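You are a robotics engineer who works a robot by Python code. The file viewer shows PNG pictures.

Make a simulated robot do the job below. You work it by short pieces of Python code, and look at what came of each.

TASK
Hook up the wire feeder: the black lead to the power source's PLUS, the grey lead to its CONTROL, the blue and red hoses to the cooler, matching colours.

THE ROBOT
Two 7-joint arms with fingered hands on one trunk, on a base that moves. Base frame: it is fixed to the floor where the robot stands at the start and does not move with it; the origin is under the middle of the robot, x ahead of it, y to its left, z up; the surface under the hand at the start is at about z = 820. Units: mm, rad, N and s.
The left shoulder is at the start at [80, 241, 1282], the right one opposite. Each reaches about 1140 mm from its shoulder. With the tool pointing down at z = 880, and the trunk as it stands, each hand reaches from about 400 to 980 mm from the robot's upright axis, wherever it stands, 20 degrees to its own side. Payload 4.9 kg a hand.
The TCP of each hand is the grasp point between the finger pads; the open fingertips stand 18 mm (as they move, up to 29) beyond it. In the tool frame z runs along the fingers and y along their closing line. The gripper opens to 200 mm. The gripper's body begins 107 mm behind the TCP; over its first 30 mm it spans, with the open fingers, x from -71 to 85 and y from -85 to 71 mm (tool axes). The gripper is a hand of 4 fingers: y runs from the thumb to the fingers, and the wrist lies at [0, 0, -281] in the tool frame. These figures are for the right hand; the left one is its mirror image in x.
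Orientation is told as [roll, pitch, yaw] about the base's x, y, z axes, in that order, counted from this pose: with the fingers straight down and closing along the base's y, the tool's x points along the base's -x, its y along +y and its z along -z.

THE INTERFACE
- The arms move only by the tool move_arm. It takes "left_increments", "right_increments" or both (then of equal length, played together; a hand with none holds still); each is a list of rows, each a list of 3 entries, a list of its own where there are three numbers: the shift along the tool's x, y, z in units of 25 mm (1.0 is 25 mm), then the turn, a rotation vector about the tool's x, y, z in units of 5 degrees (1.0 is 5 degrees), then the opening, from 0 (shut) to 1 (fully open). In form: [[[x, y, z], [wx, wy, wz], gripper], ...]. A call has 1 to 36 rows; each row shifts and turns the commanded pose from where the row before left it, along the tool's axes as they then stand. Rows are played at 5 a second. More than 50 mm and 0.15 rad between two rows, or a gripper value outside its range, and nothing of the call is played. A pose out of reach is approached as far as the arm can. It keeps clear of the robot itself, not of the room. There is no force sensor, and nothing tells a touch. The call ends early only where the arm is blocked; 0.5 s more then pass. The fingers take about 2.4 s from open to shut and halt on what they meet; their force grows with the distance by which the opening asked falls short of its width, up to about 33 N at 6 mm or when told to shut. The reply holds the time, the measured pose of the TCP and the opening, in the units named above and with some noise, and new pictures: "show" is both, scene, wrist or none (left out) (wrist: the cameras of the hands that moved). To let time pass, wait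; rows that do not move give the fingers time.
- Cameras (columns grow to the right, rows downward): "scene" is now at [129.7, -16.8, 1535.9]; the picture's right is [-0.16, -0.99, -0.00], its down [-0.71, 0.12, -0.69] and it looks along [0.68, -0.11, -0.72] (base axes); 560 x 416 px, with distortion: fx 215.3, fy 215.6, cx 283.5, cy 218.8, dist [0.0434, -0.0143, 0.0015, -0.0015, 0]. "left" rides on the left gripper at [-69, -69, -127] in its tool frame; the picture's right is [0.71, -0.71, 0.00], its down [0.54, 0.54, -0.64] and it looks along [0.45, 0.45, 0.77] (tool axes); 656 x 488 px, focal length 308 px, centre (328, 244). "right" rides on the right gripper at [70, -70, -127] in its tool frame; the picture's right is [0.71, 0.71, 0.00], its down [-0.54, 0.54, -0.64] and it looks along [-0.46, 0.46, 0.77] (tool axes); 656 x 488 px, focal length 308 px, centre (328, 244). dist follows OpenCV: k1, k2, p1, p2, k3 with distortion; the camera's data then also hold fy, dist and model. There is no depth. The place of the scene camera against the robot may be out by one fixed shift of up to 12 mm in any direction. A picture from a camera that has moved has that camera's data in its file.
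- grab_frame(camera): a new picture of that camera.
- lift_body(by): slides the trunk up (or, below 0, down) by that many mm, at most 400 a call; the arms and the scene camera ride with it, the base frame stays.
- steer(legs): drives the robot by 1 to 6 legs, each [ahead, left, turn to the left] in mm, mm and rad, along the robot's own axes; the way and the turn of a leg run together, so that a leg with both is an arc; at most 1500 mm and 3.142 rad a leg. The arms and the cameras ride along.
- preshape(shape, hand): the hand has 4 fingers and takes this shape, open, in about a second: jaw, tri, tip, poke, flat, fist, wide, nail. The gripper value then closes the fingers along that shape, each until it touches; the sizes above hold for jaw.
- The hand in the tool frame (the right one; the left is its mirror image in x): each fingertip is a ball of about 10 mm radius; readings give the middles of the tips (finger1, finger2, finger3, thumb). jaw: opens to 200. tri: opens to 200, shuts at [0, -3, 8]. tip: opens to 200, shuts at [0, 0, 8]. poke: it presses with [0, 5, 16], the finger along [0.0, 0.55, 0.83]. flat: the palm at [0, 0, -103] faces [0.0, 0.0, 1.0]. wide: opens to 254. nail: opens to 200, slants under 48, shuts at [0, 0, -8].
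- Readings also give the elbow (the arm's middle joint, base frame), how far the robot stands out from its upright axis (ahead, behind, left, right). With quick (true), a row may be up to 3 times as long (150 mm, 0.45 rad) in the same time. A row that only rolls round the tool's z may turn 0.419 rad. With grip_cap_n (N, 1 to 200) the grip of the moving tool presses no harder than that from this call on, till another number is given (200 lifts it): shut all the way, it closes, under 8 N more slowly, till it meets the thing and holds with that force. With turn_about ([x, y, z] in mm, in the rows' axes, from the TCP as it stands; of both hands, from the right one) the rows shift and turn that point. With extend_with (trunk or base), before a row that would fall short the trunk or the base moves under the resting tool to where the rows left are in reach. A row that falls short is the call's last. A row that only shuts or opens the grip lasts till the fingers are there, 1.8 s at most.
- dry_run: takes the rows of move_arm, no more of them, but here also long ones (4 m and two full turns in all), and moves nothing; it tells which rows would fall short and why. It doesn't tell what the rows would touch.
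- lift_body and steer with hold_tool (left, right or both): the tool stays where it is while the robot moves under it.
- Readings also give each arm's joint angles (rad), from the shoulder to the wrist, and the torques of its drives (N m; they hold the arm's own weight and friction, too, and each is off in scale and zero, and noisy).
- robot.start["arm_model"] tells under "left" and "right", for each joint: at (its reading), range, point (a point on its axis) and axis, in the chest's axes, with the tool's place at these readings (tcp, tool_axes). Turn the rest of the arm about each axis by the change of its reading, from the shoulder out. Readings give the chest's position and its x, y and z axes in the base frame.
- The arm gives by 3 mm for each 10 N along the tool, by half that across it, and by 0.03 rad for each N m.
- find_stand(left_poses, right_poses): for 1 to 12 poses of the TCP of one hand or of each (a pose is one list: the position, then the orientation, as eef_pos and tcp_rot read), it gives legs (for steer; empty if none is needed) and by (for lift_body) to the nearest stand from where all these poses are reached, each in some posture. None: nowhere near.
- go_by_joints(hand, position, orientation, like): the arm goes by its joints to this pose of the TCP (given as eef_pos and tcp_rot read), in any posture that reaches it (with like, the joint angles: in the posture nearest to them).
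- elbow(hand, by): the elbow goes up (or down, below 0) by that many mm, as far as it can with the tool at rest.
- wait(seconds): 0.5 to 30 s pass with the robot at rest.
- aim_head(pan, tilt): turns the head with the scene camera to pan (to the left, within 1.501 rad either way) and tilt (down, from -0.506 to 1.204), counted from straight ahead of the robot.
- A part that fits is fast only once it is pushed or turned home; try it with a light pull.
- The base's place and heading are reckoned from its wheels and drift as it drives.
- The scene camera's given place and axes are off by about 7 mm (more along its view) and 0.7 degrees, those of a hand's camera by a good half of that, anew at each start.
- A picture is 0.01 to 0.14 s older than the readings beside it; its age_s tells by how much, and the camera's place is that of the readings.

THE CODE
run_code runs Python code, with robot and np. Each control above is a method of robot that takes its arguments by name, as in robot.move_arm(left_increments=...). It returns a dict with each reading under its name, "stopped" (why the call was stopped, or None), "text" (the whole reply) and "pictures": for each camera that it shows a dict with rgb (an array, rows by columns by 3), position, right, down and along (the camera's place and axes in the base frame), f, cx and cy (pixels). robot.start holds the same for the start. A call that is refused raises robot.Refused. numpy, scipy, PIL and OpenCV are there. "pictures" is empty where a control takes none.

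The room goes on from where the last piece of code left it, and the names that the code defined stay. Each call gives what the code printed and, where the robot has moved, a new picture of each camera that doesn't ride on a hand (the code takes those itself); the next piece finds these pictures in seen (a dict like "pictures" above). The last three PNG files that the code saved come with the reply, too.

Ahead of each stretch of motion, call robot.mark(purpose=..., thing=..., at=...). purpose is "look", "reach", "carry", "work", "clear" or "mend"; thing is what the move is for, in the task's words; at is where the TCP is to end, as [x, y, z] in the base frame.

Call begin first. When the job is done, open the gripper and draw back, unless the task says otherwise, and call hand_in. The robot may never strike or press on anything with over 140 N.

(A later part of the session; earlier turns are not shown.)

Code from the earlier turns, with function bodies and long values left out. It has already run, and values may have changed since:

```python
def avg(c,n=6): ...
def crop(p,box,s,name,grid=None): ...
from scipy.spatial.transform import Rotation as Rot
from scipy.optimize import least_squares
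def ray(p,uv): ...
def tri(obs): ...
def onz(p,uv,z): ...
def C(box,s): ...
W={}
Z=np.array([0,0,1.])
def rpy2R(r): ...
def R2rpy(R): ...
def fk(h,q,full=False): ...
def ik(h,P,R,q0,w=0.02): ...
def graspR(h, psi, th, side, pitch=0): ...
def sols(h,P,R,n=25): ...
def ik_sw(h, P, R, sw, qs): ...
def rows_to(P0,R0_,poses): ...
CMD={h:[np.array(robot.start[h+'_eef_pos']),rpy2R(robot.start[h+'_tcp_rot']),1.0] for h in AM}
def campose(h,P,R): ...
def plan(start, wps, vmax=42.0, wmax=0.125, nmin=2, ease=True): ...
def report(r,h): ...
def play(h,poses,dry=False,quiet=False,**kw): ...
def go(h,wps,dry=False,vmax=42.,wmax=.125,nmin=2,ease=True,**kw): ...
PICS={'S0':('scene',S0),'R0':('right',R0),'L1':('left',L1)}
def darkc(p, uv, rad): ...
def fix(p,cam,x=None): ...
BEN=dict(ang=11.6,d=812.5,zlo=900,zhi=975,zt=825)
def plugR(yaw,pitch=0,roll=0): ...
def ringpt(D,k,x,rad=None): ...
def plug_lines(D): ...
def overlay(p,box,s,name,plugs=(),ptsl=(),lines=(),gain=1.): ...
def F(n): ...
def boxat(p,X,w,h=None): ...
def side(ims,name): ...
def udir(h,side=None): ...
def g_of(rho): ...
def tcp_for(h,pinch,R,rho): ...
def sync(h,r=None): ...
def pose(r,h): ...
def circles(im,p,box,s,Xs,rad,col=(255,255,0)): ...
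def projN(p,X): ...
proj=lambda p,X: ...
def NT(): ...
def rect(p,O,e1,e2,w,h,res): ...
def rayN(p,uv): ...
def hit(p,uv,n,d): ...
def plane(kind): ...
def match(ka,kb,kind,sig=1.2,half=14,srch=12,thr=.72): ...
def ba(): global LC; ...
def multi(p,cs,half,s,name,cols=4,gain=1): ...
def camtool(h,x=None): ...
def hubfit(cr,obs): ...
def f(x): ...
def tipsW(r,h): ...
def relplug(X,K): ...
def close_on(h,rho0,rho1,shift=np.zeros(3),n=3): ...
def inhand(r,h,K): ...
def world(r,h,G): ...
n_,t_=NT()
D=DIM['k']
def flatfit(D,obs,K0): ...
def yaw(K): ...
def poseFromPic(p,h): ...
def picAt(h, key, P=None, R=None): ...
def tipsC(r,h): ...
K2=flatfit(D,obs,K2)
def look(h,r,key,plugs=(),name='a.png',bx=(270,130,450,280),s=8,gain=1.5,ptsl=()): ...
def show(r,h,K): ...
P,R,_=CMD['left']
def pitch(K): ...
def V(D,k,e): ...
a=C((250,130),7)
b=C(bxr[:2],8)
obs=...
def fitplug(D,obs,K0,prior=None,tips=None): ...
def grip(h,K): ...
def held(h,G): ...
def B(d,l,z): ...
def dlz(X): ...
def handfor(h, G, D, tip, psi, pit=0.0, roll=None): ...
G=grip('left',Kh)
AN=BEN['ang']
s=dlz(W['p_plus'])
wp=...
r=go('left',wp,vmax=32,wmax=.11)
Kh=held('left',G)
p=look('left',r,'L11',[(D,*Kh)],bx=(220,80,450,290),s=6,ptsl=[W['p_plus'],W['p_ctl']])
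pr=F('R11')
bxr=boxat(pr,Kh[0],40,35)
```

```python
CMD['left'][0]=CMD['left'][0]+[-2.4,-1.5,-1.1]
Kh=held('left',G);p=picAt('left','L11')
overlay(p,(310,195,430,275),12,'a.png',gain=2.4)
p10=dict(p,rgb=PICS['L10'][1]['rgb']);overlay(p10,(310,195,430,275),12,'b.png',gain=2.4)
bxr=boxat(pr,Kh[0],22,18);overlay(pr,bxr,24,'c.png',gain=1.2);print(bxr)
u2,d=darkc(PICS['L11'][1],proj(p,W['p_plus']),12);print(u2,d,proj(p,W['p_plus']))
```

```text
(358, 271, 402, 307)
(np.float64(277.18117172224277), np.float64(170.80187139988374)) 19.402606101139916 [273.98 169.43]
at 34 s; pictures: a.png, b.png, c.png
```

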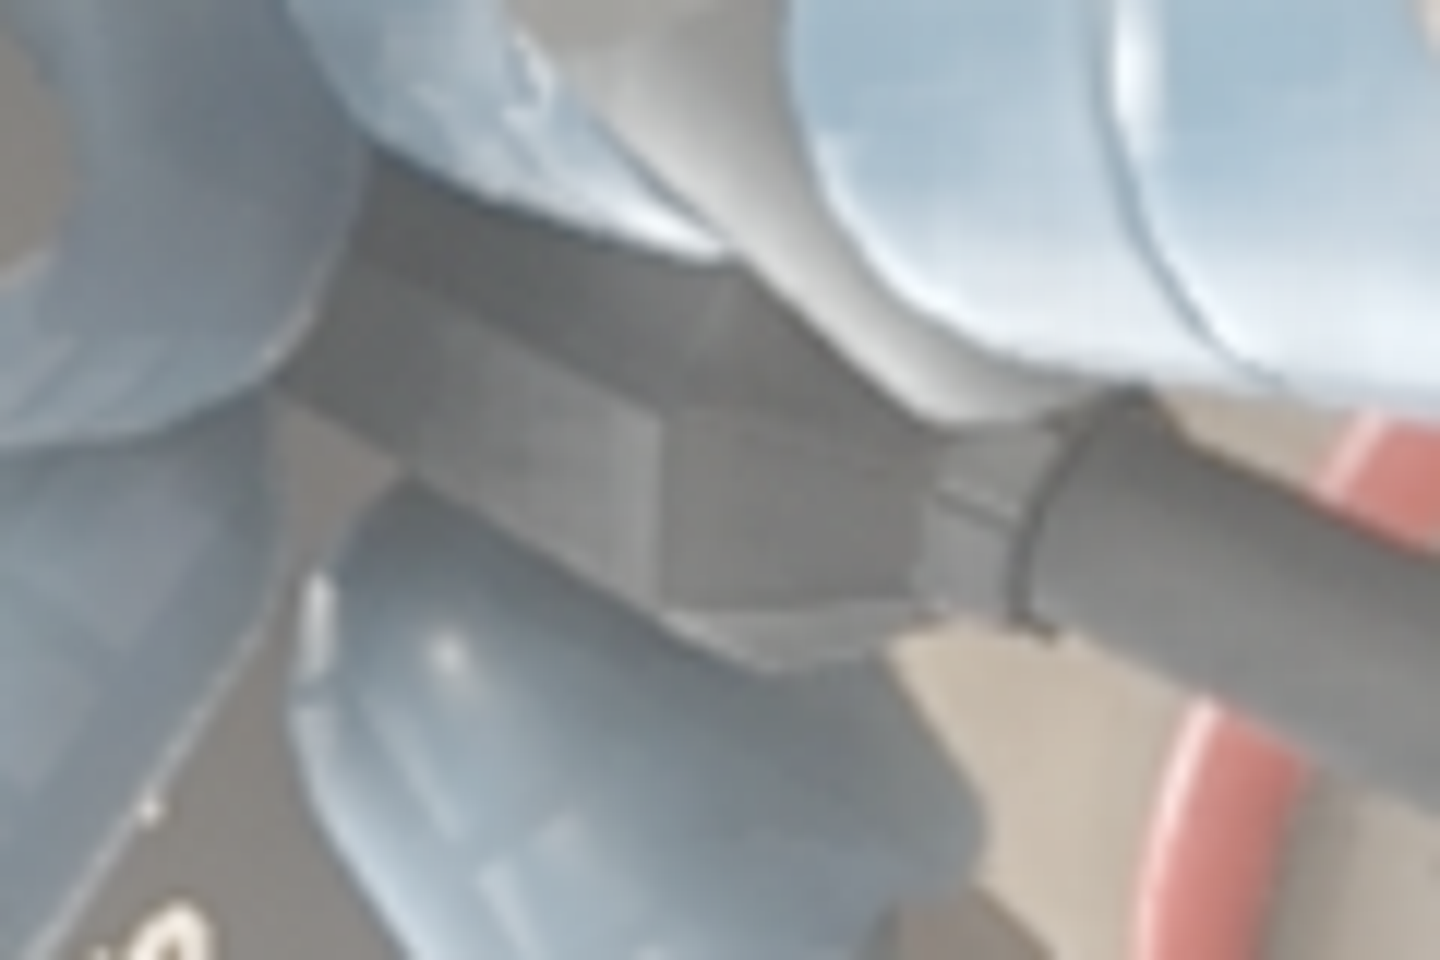

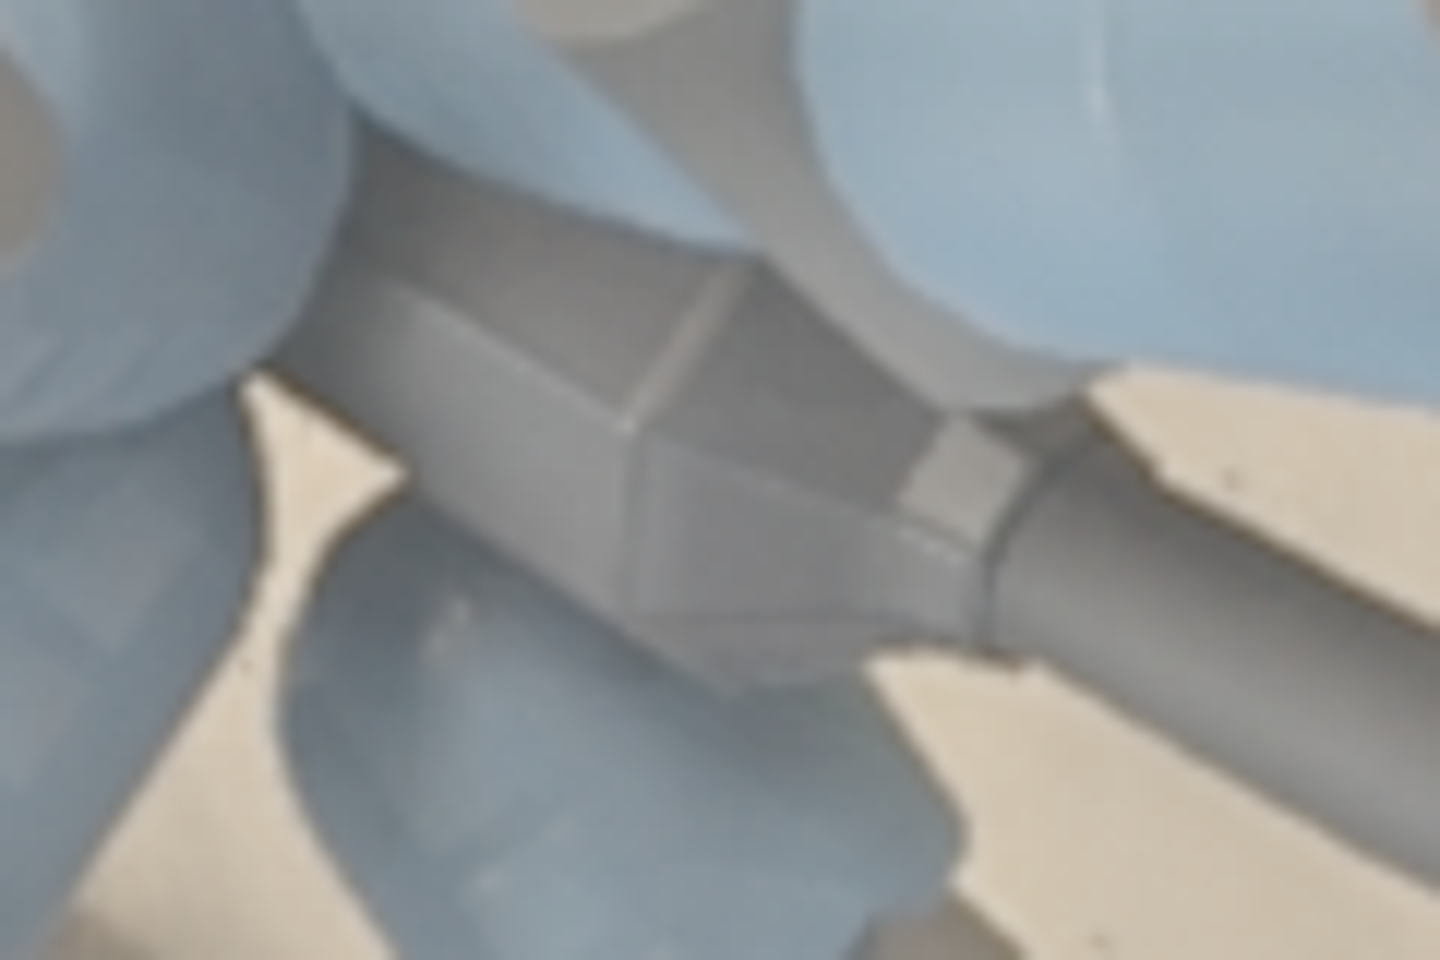

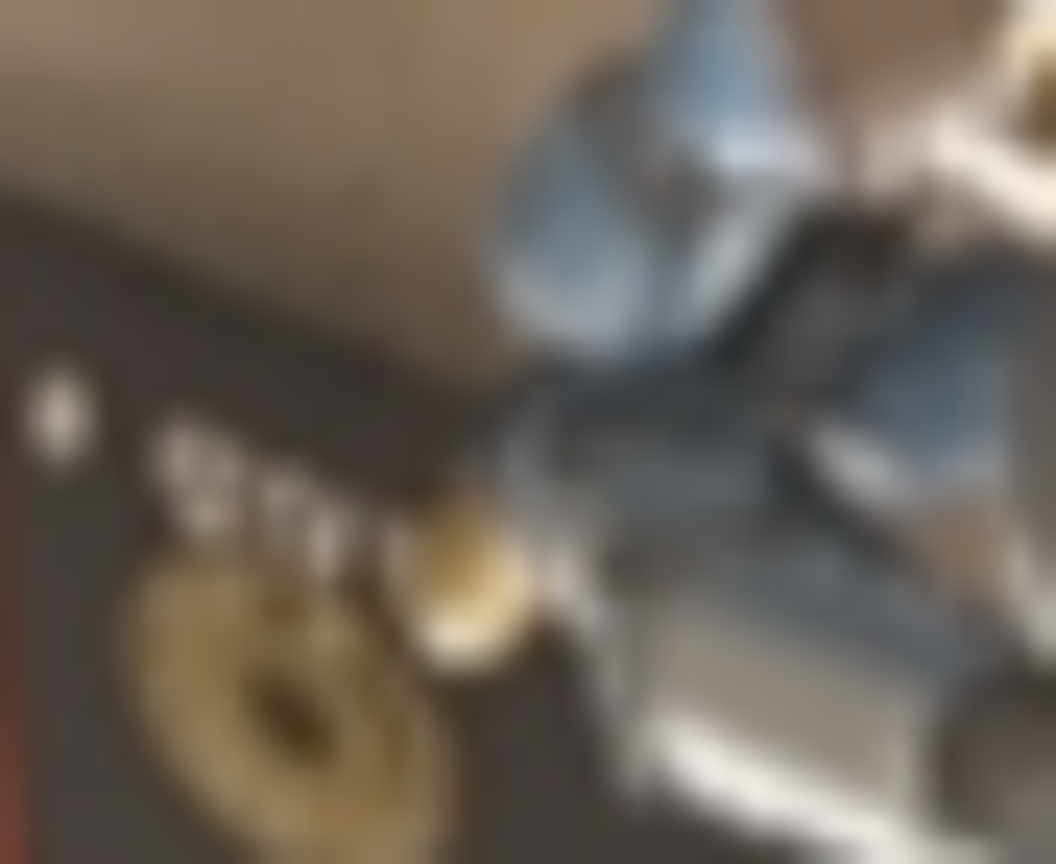

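```python
def resid(obs,O,R):
    e=[]
    for o in obs:
        p_,X,uv=o[:3];s=o[3] if len(o)>3 else .4
        if isinstance(X,tuple):
            A_,B_=proj(p_,O+R@X[0]),proj(p_,O+R@X[1]);d=(B_-A_)/np.linalg.norm(B_-A_);w=np.array(uv)-A_;e.append([(d[0]*w[1]-d[1]*w[0])/s])
        else: e.append((proj(p_,O+R@X)-uv)/s)
    return np.concatenate(e)
def fitplug(D,obs,K0,prior=None,tips=None):
    def f(x):
        R=K0[1]@Rot.from_rotvec(np.radians(x[3:])).as_matrix();O=K0[0]+K0[1]@x[:3];e=[resid(obs,O,R)]
        if tips is not None:
            t=relplug(tips,(O,R));e.append([(np.hypot(*t[0,1:])-np.hypot(*t[1,1:]))/.8])
        return np.concatenate(e+[x/np.array(prior if prior is not None else [10,10,10,10,10,10])])
    s=least_squares(f,np.zeros(6));x=s.x;sd=np.sqrt(np.diag(np.linalg.inv(s.jac.T@s.jac)))
    K=K0[0]+K0[1]@x[:3],K0[1]@Rot.from_rotvec(np.radians(x[3:])).as_matrix()
    print('fit d',x,'sd',sd,'res',s.fun[:-6].round(1),'yaw,pitch',round(yaw(K),1),round(pitch(K),1));return K
def E(D,k): return (ringpt(D,k,0),ringpt(D,k,-D['L']))
# shape of the plug's tail from the picture on the bench
a=C((270,130),8);p7=dict(camtool('left'))
o7=[(7,0,a(905,728)),(0,0,a(888,845)),(6,0,a(1012,603)),(7,1,a(1062,790)),(7,2,a(1125,828)),(6,1,a(1105,732)),(6,2,a(1155,770)),(0,1,a(1050,855)),(0,2,a(1115,880))]
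fr=[(5,a(612,207)),(6,a(515,240)),(7,a(428,345)),(0,a(418,465))]
Rr=graspR('left',-76.2,52,'R');G0=(Rr.T@(np.array([734.2,-293.2,832])-[729.69,-264.74,868.76]),Rr.T@plugR(-83))
def f(x):
    R=G0[1]@plugR(x[3]);O=G0[0]+G0[1]@x[:3]
    X=lambda k,j:ringpt(D,k,-x[4+j],[x[7],x[8],x[8]][j])
    return np.concatenate([proj(p7,O+R@X(k,j))-uv for k,j,uv in o7]+[proj(p7,O+R@ringpt(D,k,0))-uv for k,uv in fr]+[[x[2]-1.2]])
s_=least_squares(f,[0,0,0,0,46,54,57,11,4.5]);print(s_.x,np.abs(s_.fun).max())
D.update(x0=s_.x[4],x1=s_.x[5],x2=s_.x[6],r0=s_.x[7],r1=s_.x[8])
def TL(D,k,j): return ringpt(D,k,-D['x%d'%j],D['r0'] if j==0 else D['r1'])
a=C((310,195),12);b=C(bxr[:2],24)
def shiftcam(p,X,uv):
    # shift a far camera so that X falls on uv
    o,d=ray(p,uv);v=X-o;return dict(p,position=p['position']+v-d*(v@d))
o,d=ray(p,u2);v=W['p_plus']-o;Sk=o+d*(v@d);print('socket by own camera',dlz(Sk),dlz(W['p_plus']))
pr2=shiftcam(pr,Sk,b(290,712));print(pr2['position']-pr['position'])
obs=[(p,TL(D,7,0),a(660,412)),(p,TL(D,0,0),a(660,607)),(p,TL(D,1,0),a(770,668),.7),(p,TL(D,7,1),a(938,485)),(p,TL(D,7,2),a(1030,522)),(p,TL(D,0,1),a(915,600)),(p,TL(D,0,2),a(1015,612)),
(p,E(D,7),a(460,310)),(p,E(D,0),a(280,395),.6),(p,E(D,0),a(405,468),.6)]
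K1_=fitplug(D,obs,Kh,tips=tipsC(r,'left')[2:]);print(dlz(K1_[0]+K1_[1][:,0]*20),(proj(pr2,K1_[0]+K1_[1][:,0]*20)-bxr[:2]+.5)*24)
Kh=fitplug(D,obs+[(pr2,np.array([20,0,0]),b(440,612),.5)],Kh,tips=tipsC(r,'left')[2:]);print(dlz(Kh[0]+Kh[1][:,0]*20));print(relplug(tipsC(r,'left'),Kh))
side([overlay(p,(250,150,430,280),5,None,[(D,*Kh)],[Sk],gain=2),overlay(pr2,bxr,16,None,[(D,*Kh)],[Sk])],'a.png')
```

```text
[-1.11 -0.98  1.33  0.87 47.07 54.33 58.55 11.21  4.97] 1.724376050870859
socket by own camera [813.83 -27.52 894.85] [815.12 -28.54 896.41]
[-1.01  0.31 -0.39]
fit d [-0.66  0.36  2.7   3.02 -3.99  1.22] sd [0.49 0.68 0.79 0.95 1.08 0.93] res [ 2.1  0.3  0.4  2.4 -0.2  1.8 -1.7 -0.5 -1.7  1.3  1.4 -5.4 -0.6  1.8  1.1 -0.5 -0.1  0.5] yaw,pitch 14.2 4.0
[784.73 -28.58 899.38] [448.49 594.47]
fit d [-0.43  0.05  3.19  3.04 -4.76  0.69] sd [0.42 0.6  0.69 0.93 0.88 0.76] res [ 2.3  0.5  0.3  2.3 -0.6  1.5 -1.7 -0.5 -1.5  1.3  1.3 -5.6 -0.6  1.7  1.  -0.7 -0.2  0.4 -1.   0.5] yaw,pitch 13.7 4.8
[784.95 -29.05 900.15]
[[-22.27  -6.61  14.74]
 [-18.37   6.6   16.83]
 [-30.44  19.4    0.13]
 [-32.64 -18.66   3.47]]
at 34 s; pictures: a.png
```

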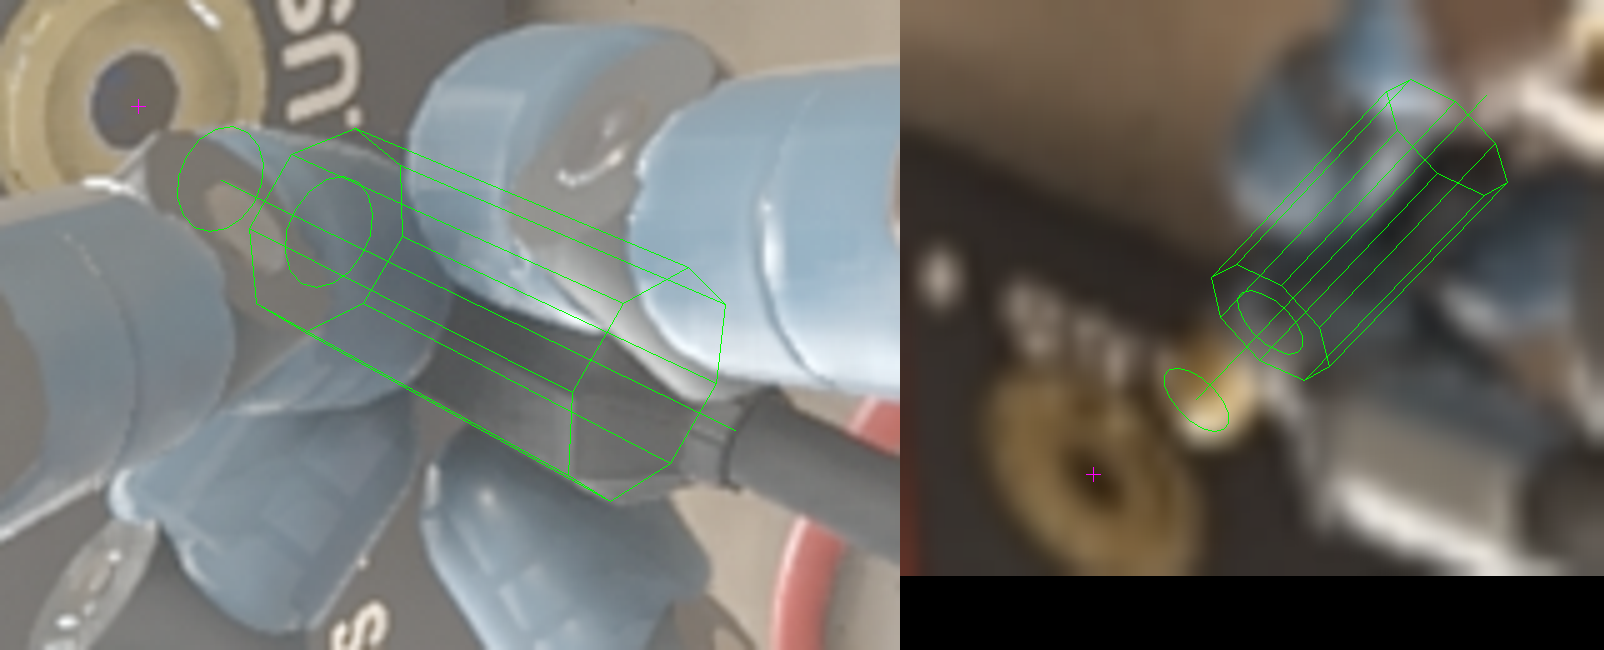

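```python
Kh=(Kh[0]+t_*1.3-Z*.8,plugR(14.5,3.8,Rot.from_matrix(Kh[1]).as_euler('ZYX',degrees=True)[2]))
G=grip('left',Kh);s=np.array([814.3,-27.8,895.3])
wp=[(*handfor('left',G,D,B(s[0]-14,s[1],s[2]),AN,.5),0),(*handfor('left',G,D,B(s[0]+7,s[1],s[2]),AN,.5),0)]
r=go('left',wp,vmax=7,wmax=.03)
Kh=held('left',G);p=look('left',r,'L12',[(D,*Kh)],bx=(220,110,450,290),s=6,ptsl=[B(*s)],gain=2)
PICS['R12']=('right',avg('right',4));pr=F('R12');bxr=boxat(pr,Kh[0],22,18)
side([overlay(pr,bxr,18,None,[(D,*Kh)],[B(*s)],gain=1.4),overlay(pr,bxr,18,None,gain=1.4)],'b.png')
```

```text
left t 36.1 stopped None pos [763.3 146.  918.2] err [0.18 1.75 2.47] rot err deg [0.18 0.19 0.49] w 20.6
  q [-1.012, 0.374, 0.904, 2.051, -0.4, -1.403, 0.813] elbow [209.1, 100.3, 877.4] chest z 1281.7
  tips [[-1.8, -5.1, 6.1], [5.1, 7.0, 6.5], [23.1, 2.0, 6.2], [0.3, -22.2, 5.0]]
  cam-derived err [0.17 1.33 1.42]
at 36 s; pictures: scene, a.png, b.png
```

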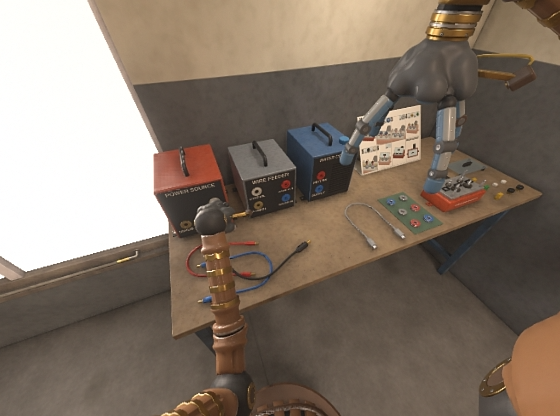

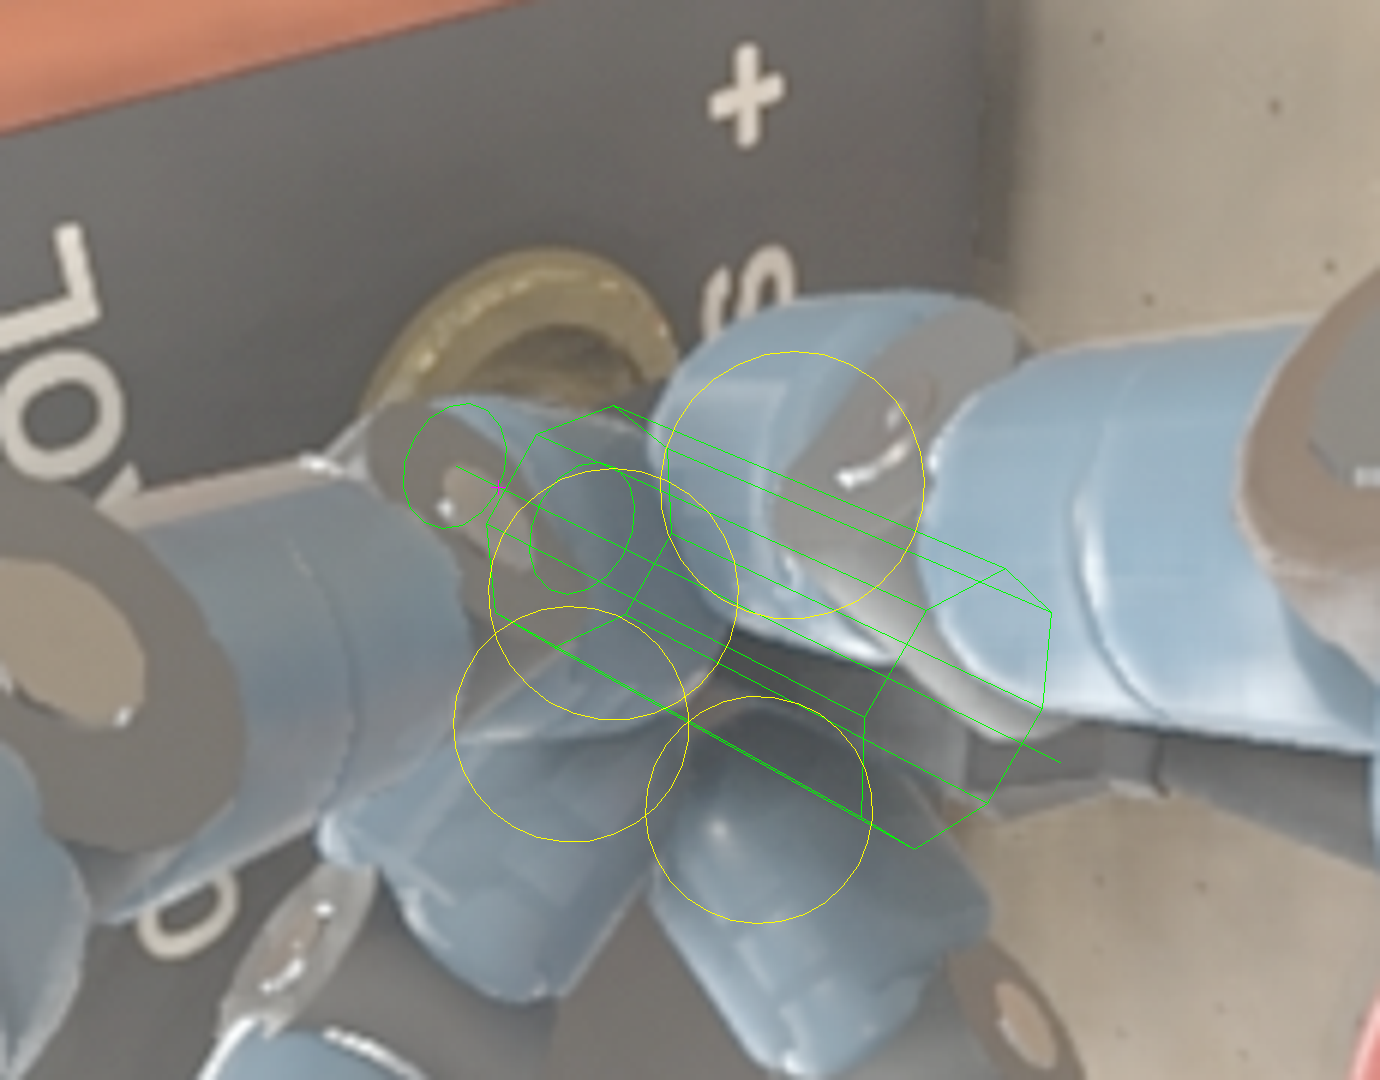

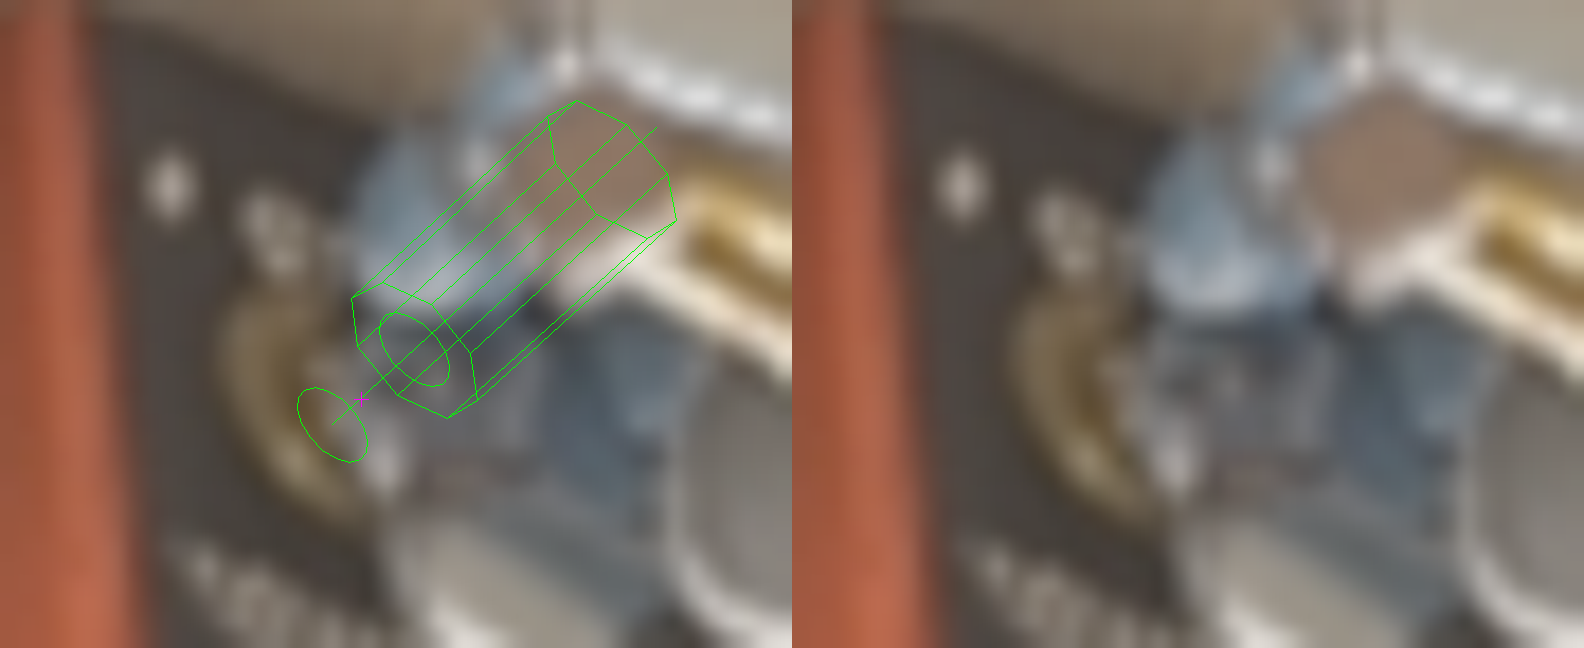

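```python
overlay(p,(320,195,440,275),12,'a.png',gain=2.4)
# socket outline model from the previous picture
p11=dict(PICS['L11'][1]);p11=F('L11')
def ringlines(Cn,rad,dd):
    P_=[Cn+n_*dd+rad*(np.cos(t)*t_+np.sin(t)*Z) for t in np.linspace(0,2*np.pi,41)];return list(zip(P_[:-1],P_[1:]))
o,d=ray(p11,u2);S11=o+d*((W['p_plus']-o)@d)
side([overlay(p11,(240,130,315,205),10,None,lines=ringlines(S11,7,0)+ringlines(S11,13,-3.5)+ringlines(S11,21,0),gain=1.5),overlay(F('L12'),(265,135,340,210),10,None,lines=ringlines(S11,7,0)+ringlines(S11,13,-3.5)+ringlines(S11,21,0),gain=1.5)],'b.png')
```

```text
at 36 s; pictures: a.png, b.png
```

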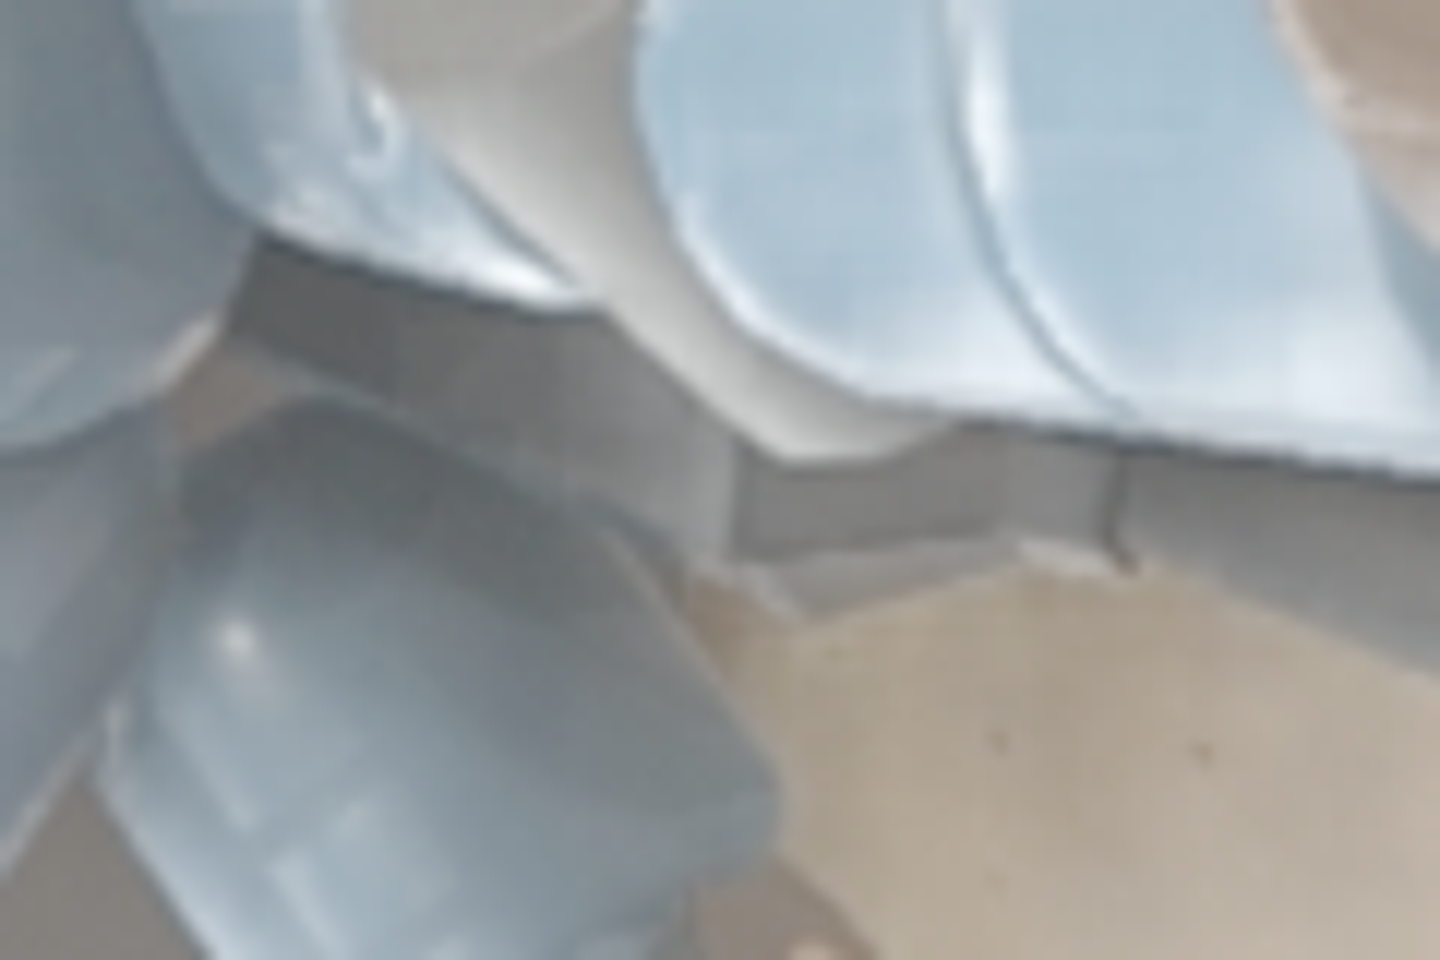

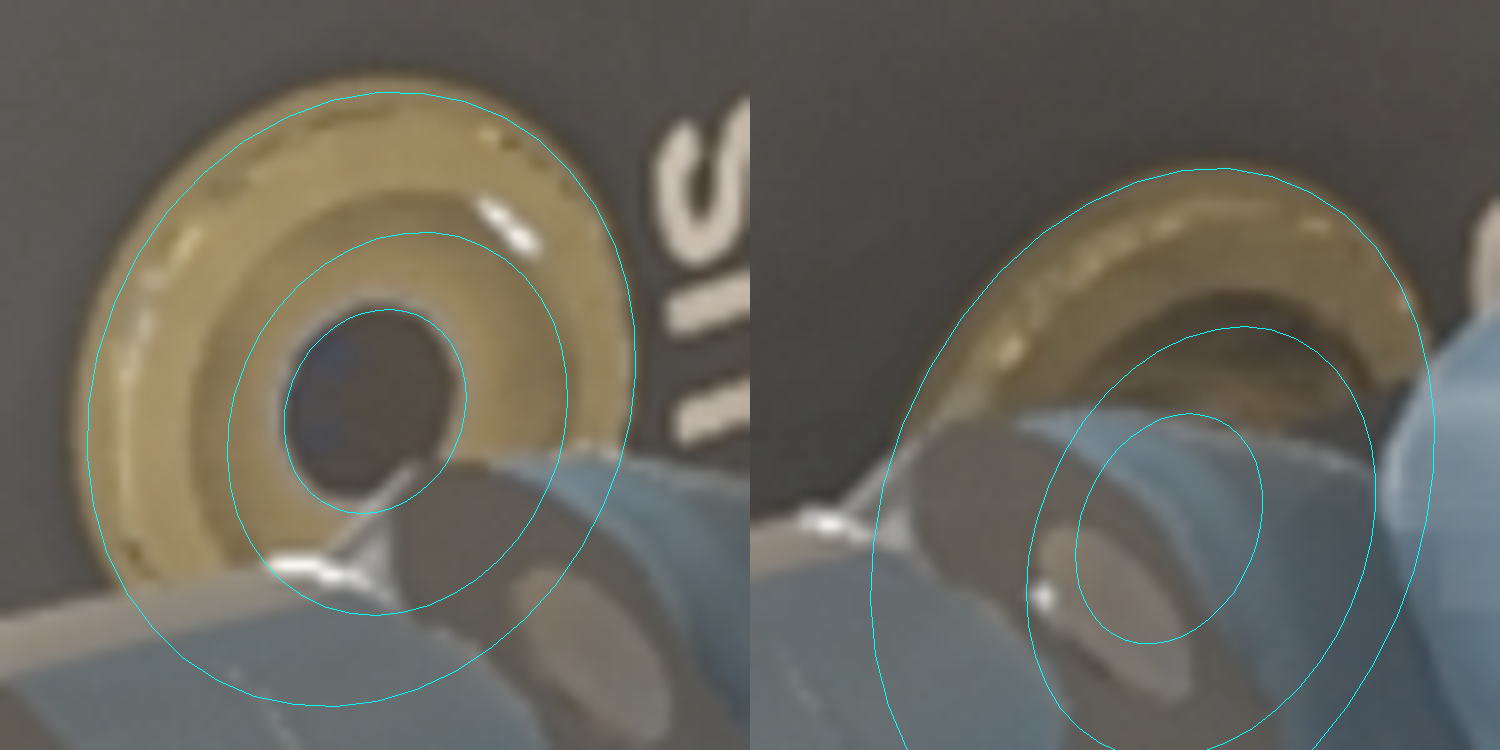

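```python
CMD['left'][0]=CMD['left'][0]+[.1,1.4,1.8];CMD['left'][1]=Rot.from_rotvec(np.radians([.1,.1,.3])).as_matrix()@CMD['left'][1]
p=picAt('left','L12');a=C((320,195),12);Kh=held('left',G)
obs=[(p,TL(D,0,0),a(735,558)),(p,TL(D,1,0),a(808,620),.8),(p,TL(D,0,1),a(1005,535)),(p,TL(D,0,2),a(1110,545)),(p,E(D,0),a(230,340),.8),(p,E(D,0),a(690,555),.8)]
for tp in [tipsC(r,'left')[2:]]:
    K1_=fitplug(D,obs,Kh,prior=[15,8,8,5,15,10],tips=tp);print('tip',dlz(K1_[0]+K1_[1][:,0]*20),'socket',dlz(S11));print(relplug(tipsC(r,'left'),K1_))
overlay(p,(250,130,440,280),7,'a.png',[(D,*K1_)],lines=ringlines(S11,6.5,0)+ringlines(S11,14,-3),gain=2)
```

```text
fit d [-3.44 -2.2  -0.82  4.69 -7.24 -1.1 ] sd [0.59 0.92 1.42 2.01 2.18 1.53] res [ 1.5  1.6  0.2  2.2 -0.5 -4.1 -1.4  2.4  0.2  1.7  0.4] yaw,pitch 11.7 7.6
tip [818.07 -28.92 898.64] socket [813.64 -27.81 894.22]
[[-16.86  -4.29  18.69]
 [-12.89   9.06  19.24]
 [-24.7   17.81   7.7 ]
 [-28.54 -14.98  11.82]]
at 36 s; pictures: a.png
```

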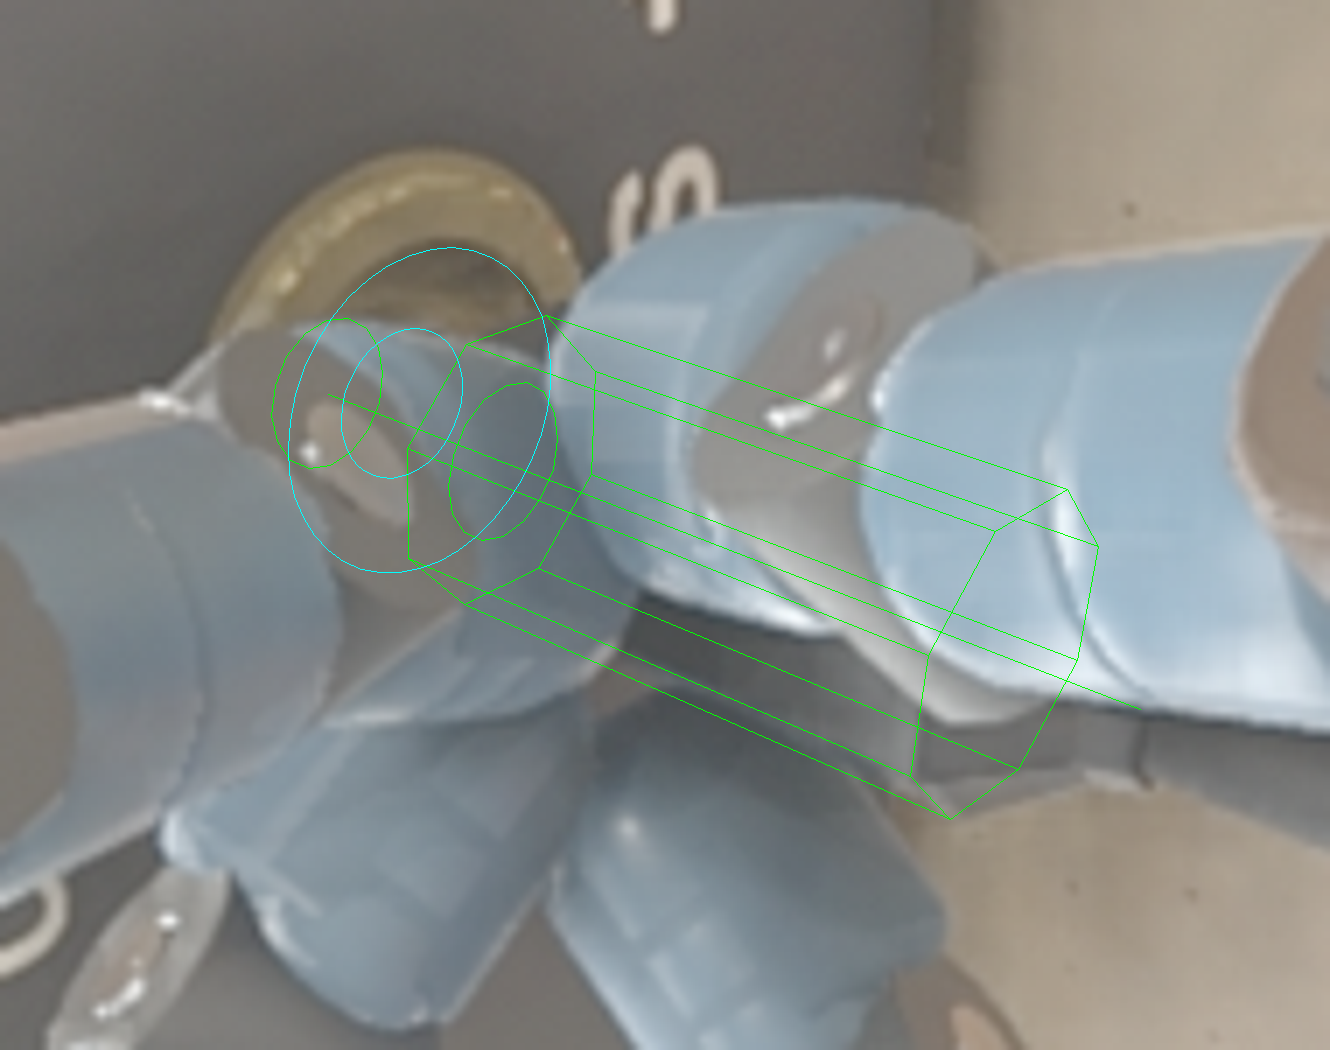

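```python
robot.mark(purpose='work',thing='black lead, press into PLUS',at=(CMD['left'][0]+n_*10).round().tolist())
P,R,_=CMD['left']
r=play('left',[(P+Z*z+n_*d,R,0.) for z,d in [(1.5,.3),(3,1.5),(3.5,3.5),(3.5,6)]])
p=look('left',r,'L13',[],bx=(250,130,450,290),s=7,gain=2.2)
```

```text
left t 37.3 stopped None pos [768.9 146.6 921.2] err [-0.17 -0.39  0.17] rot err deg [0.08 0.09 0.08] w 20.4
  q [-1.0, 0.387, 0.901, 2.042, -0.401, -1.4, 0.803] elbow [209.7, 96.1, 881.6] chest z 1281.7
  tips [[-2.8, -5.7, 6.0], [4.8, 6.2, 7.3], [22.3, 2.1, 5.7], [0.3, -22.2, 5.0]]
  cam-derived err [-0.83 -1.02 -1.63]
at 37 s; pictures: scene, a.png
```

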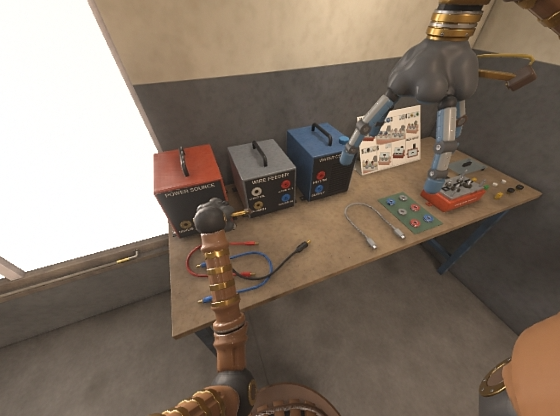

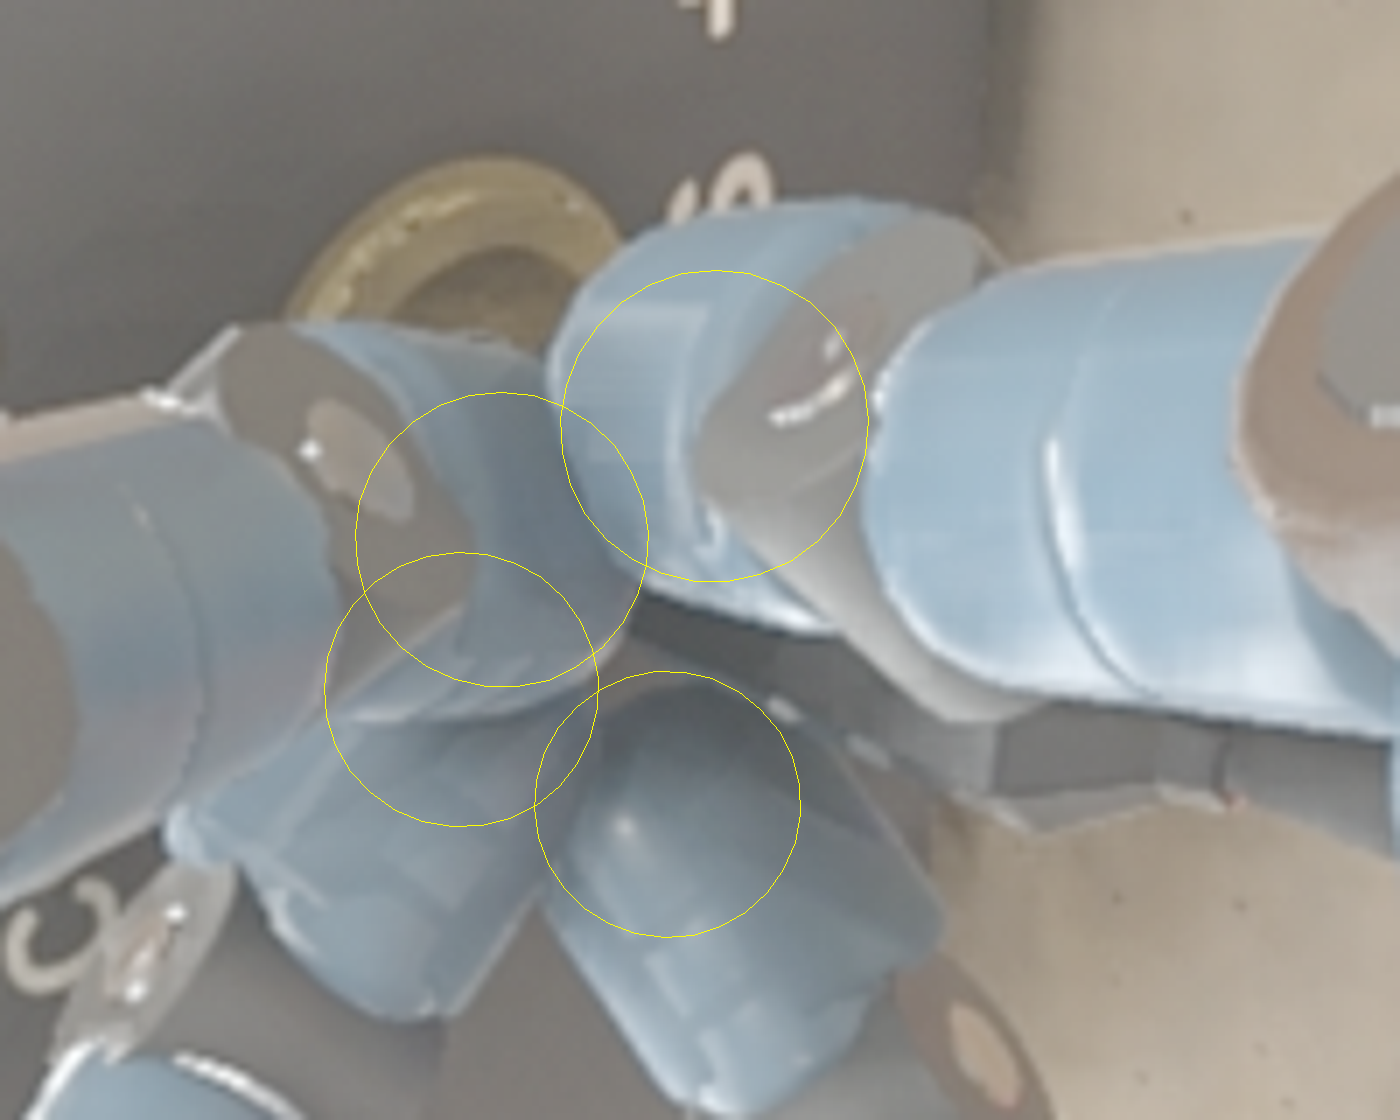

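```python
a=C((250,130),7)
obs=[(p,TL(D,0,0),a(995,795)),(p,TL(D,1,0),a(1035,833),.8),(p,TL(D,0,1),a(1155,783)),(p,TL(D,0,2),a(1217,790)),(p,E(D,0),a(630,640),.8),(p,E(D,0),a(940,785),.8)]
K2_=fitplug(D,obs,K1_,prior=[15,8,8,5,15,10],tips=tipsC(r,'left')[2:])
for K in (K1_,K2_): print('tip',dlz(K[0]+K[1][:,0]*20),'rear',dlz(K[0]-K[1][:,0]*47))
print(relplug(tipsC(r,'left'),K2_))
overlay(p,(250,130,450,290),7,'a.png',[(D,*K1_)],lines=ringlines(S11,6.5,0)+ringlines(S11,14,-3),gain=2)
PICS['R13']=('right',avg('right',4));overlay(F('R13'),(280,120,480,330),6,'b.png')
```

```text
fit d [1.36 0.5  0.87 1.01 0.74 0.48] sd [0.68 0.74 1.33 1.99 2.15 1.33] res [ 1.1  1.8  0.   2.4 -0.5 -4.  -1.   2.2  0.2  2.1  0.3] yaw,pitch 12.3 6.9
tip [818.07 -28.92 898.64] rear [751.67 -27.47 889.81]
tip [819.34 -28.35 899.49] rear [752.83 -27.54 891.44]
[[-12.05  -5.01  20.81]
 [ -7.84   8.51  20.04]
 [-19.52  17.65   9.78]
 [-23.79 -14.64  13.56]]
at 37 s; pictures: a.png, b.png
```

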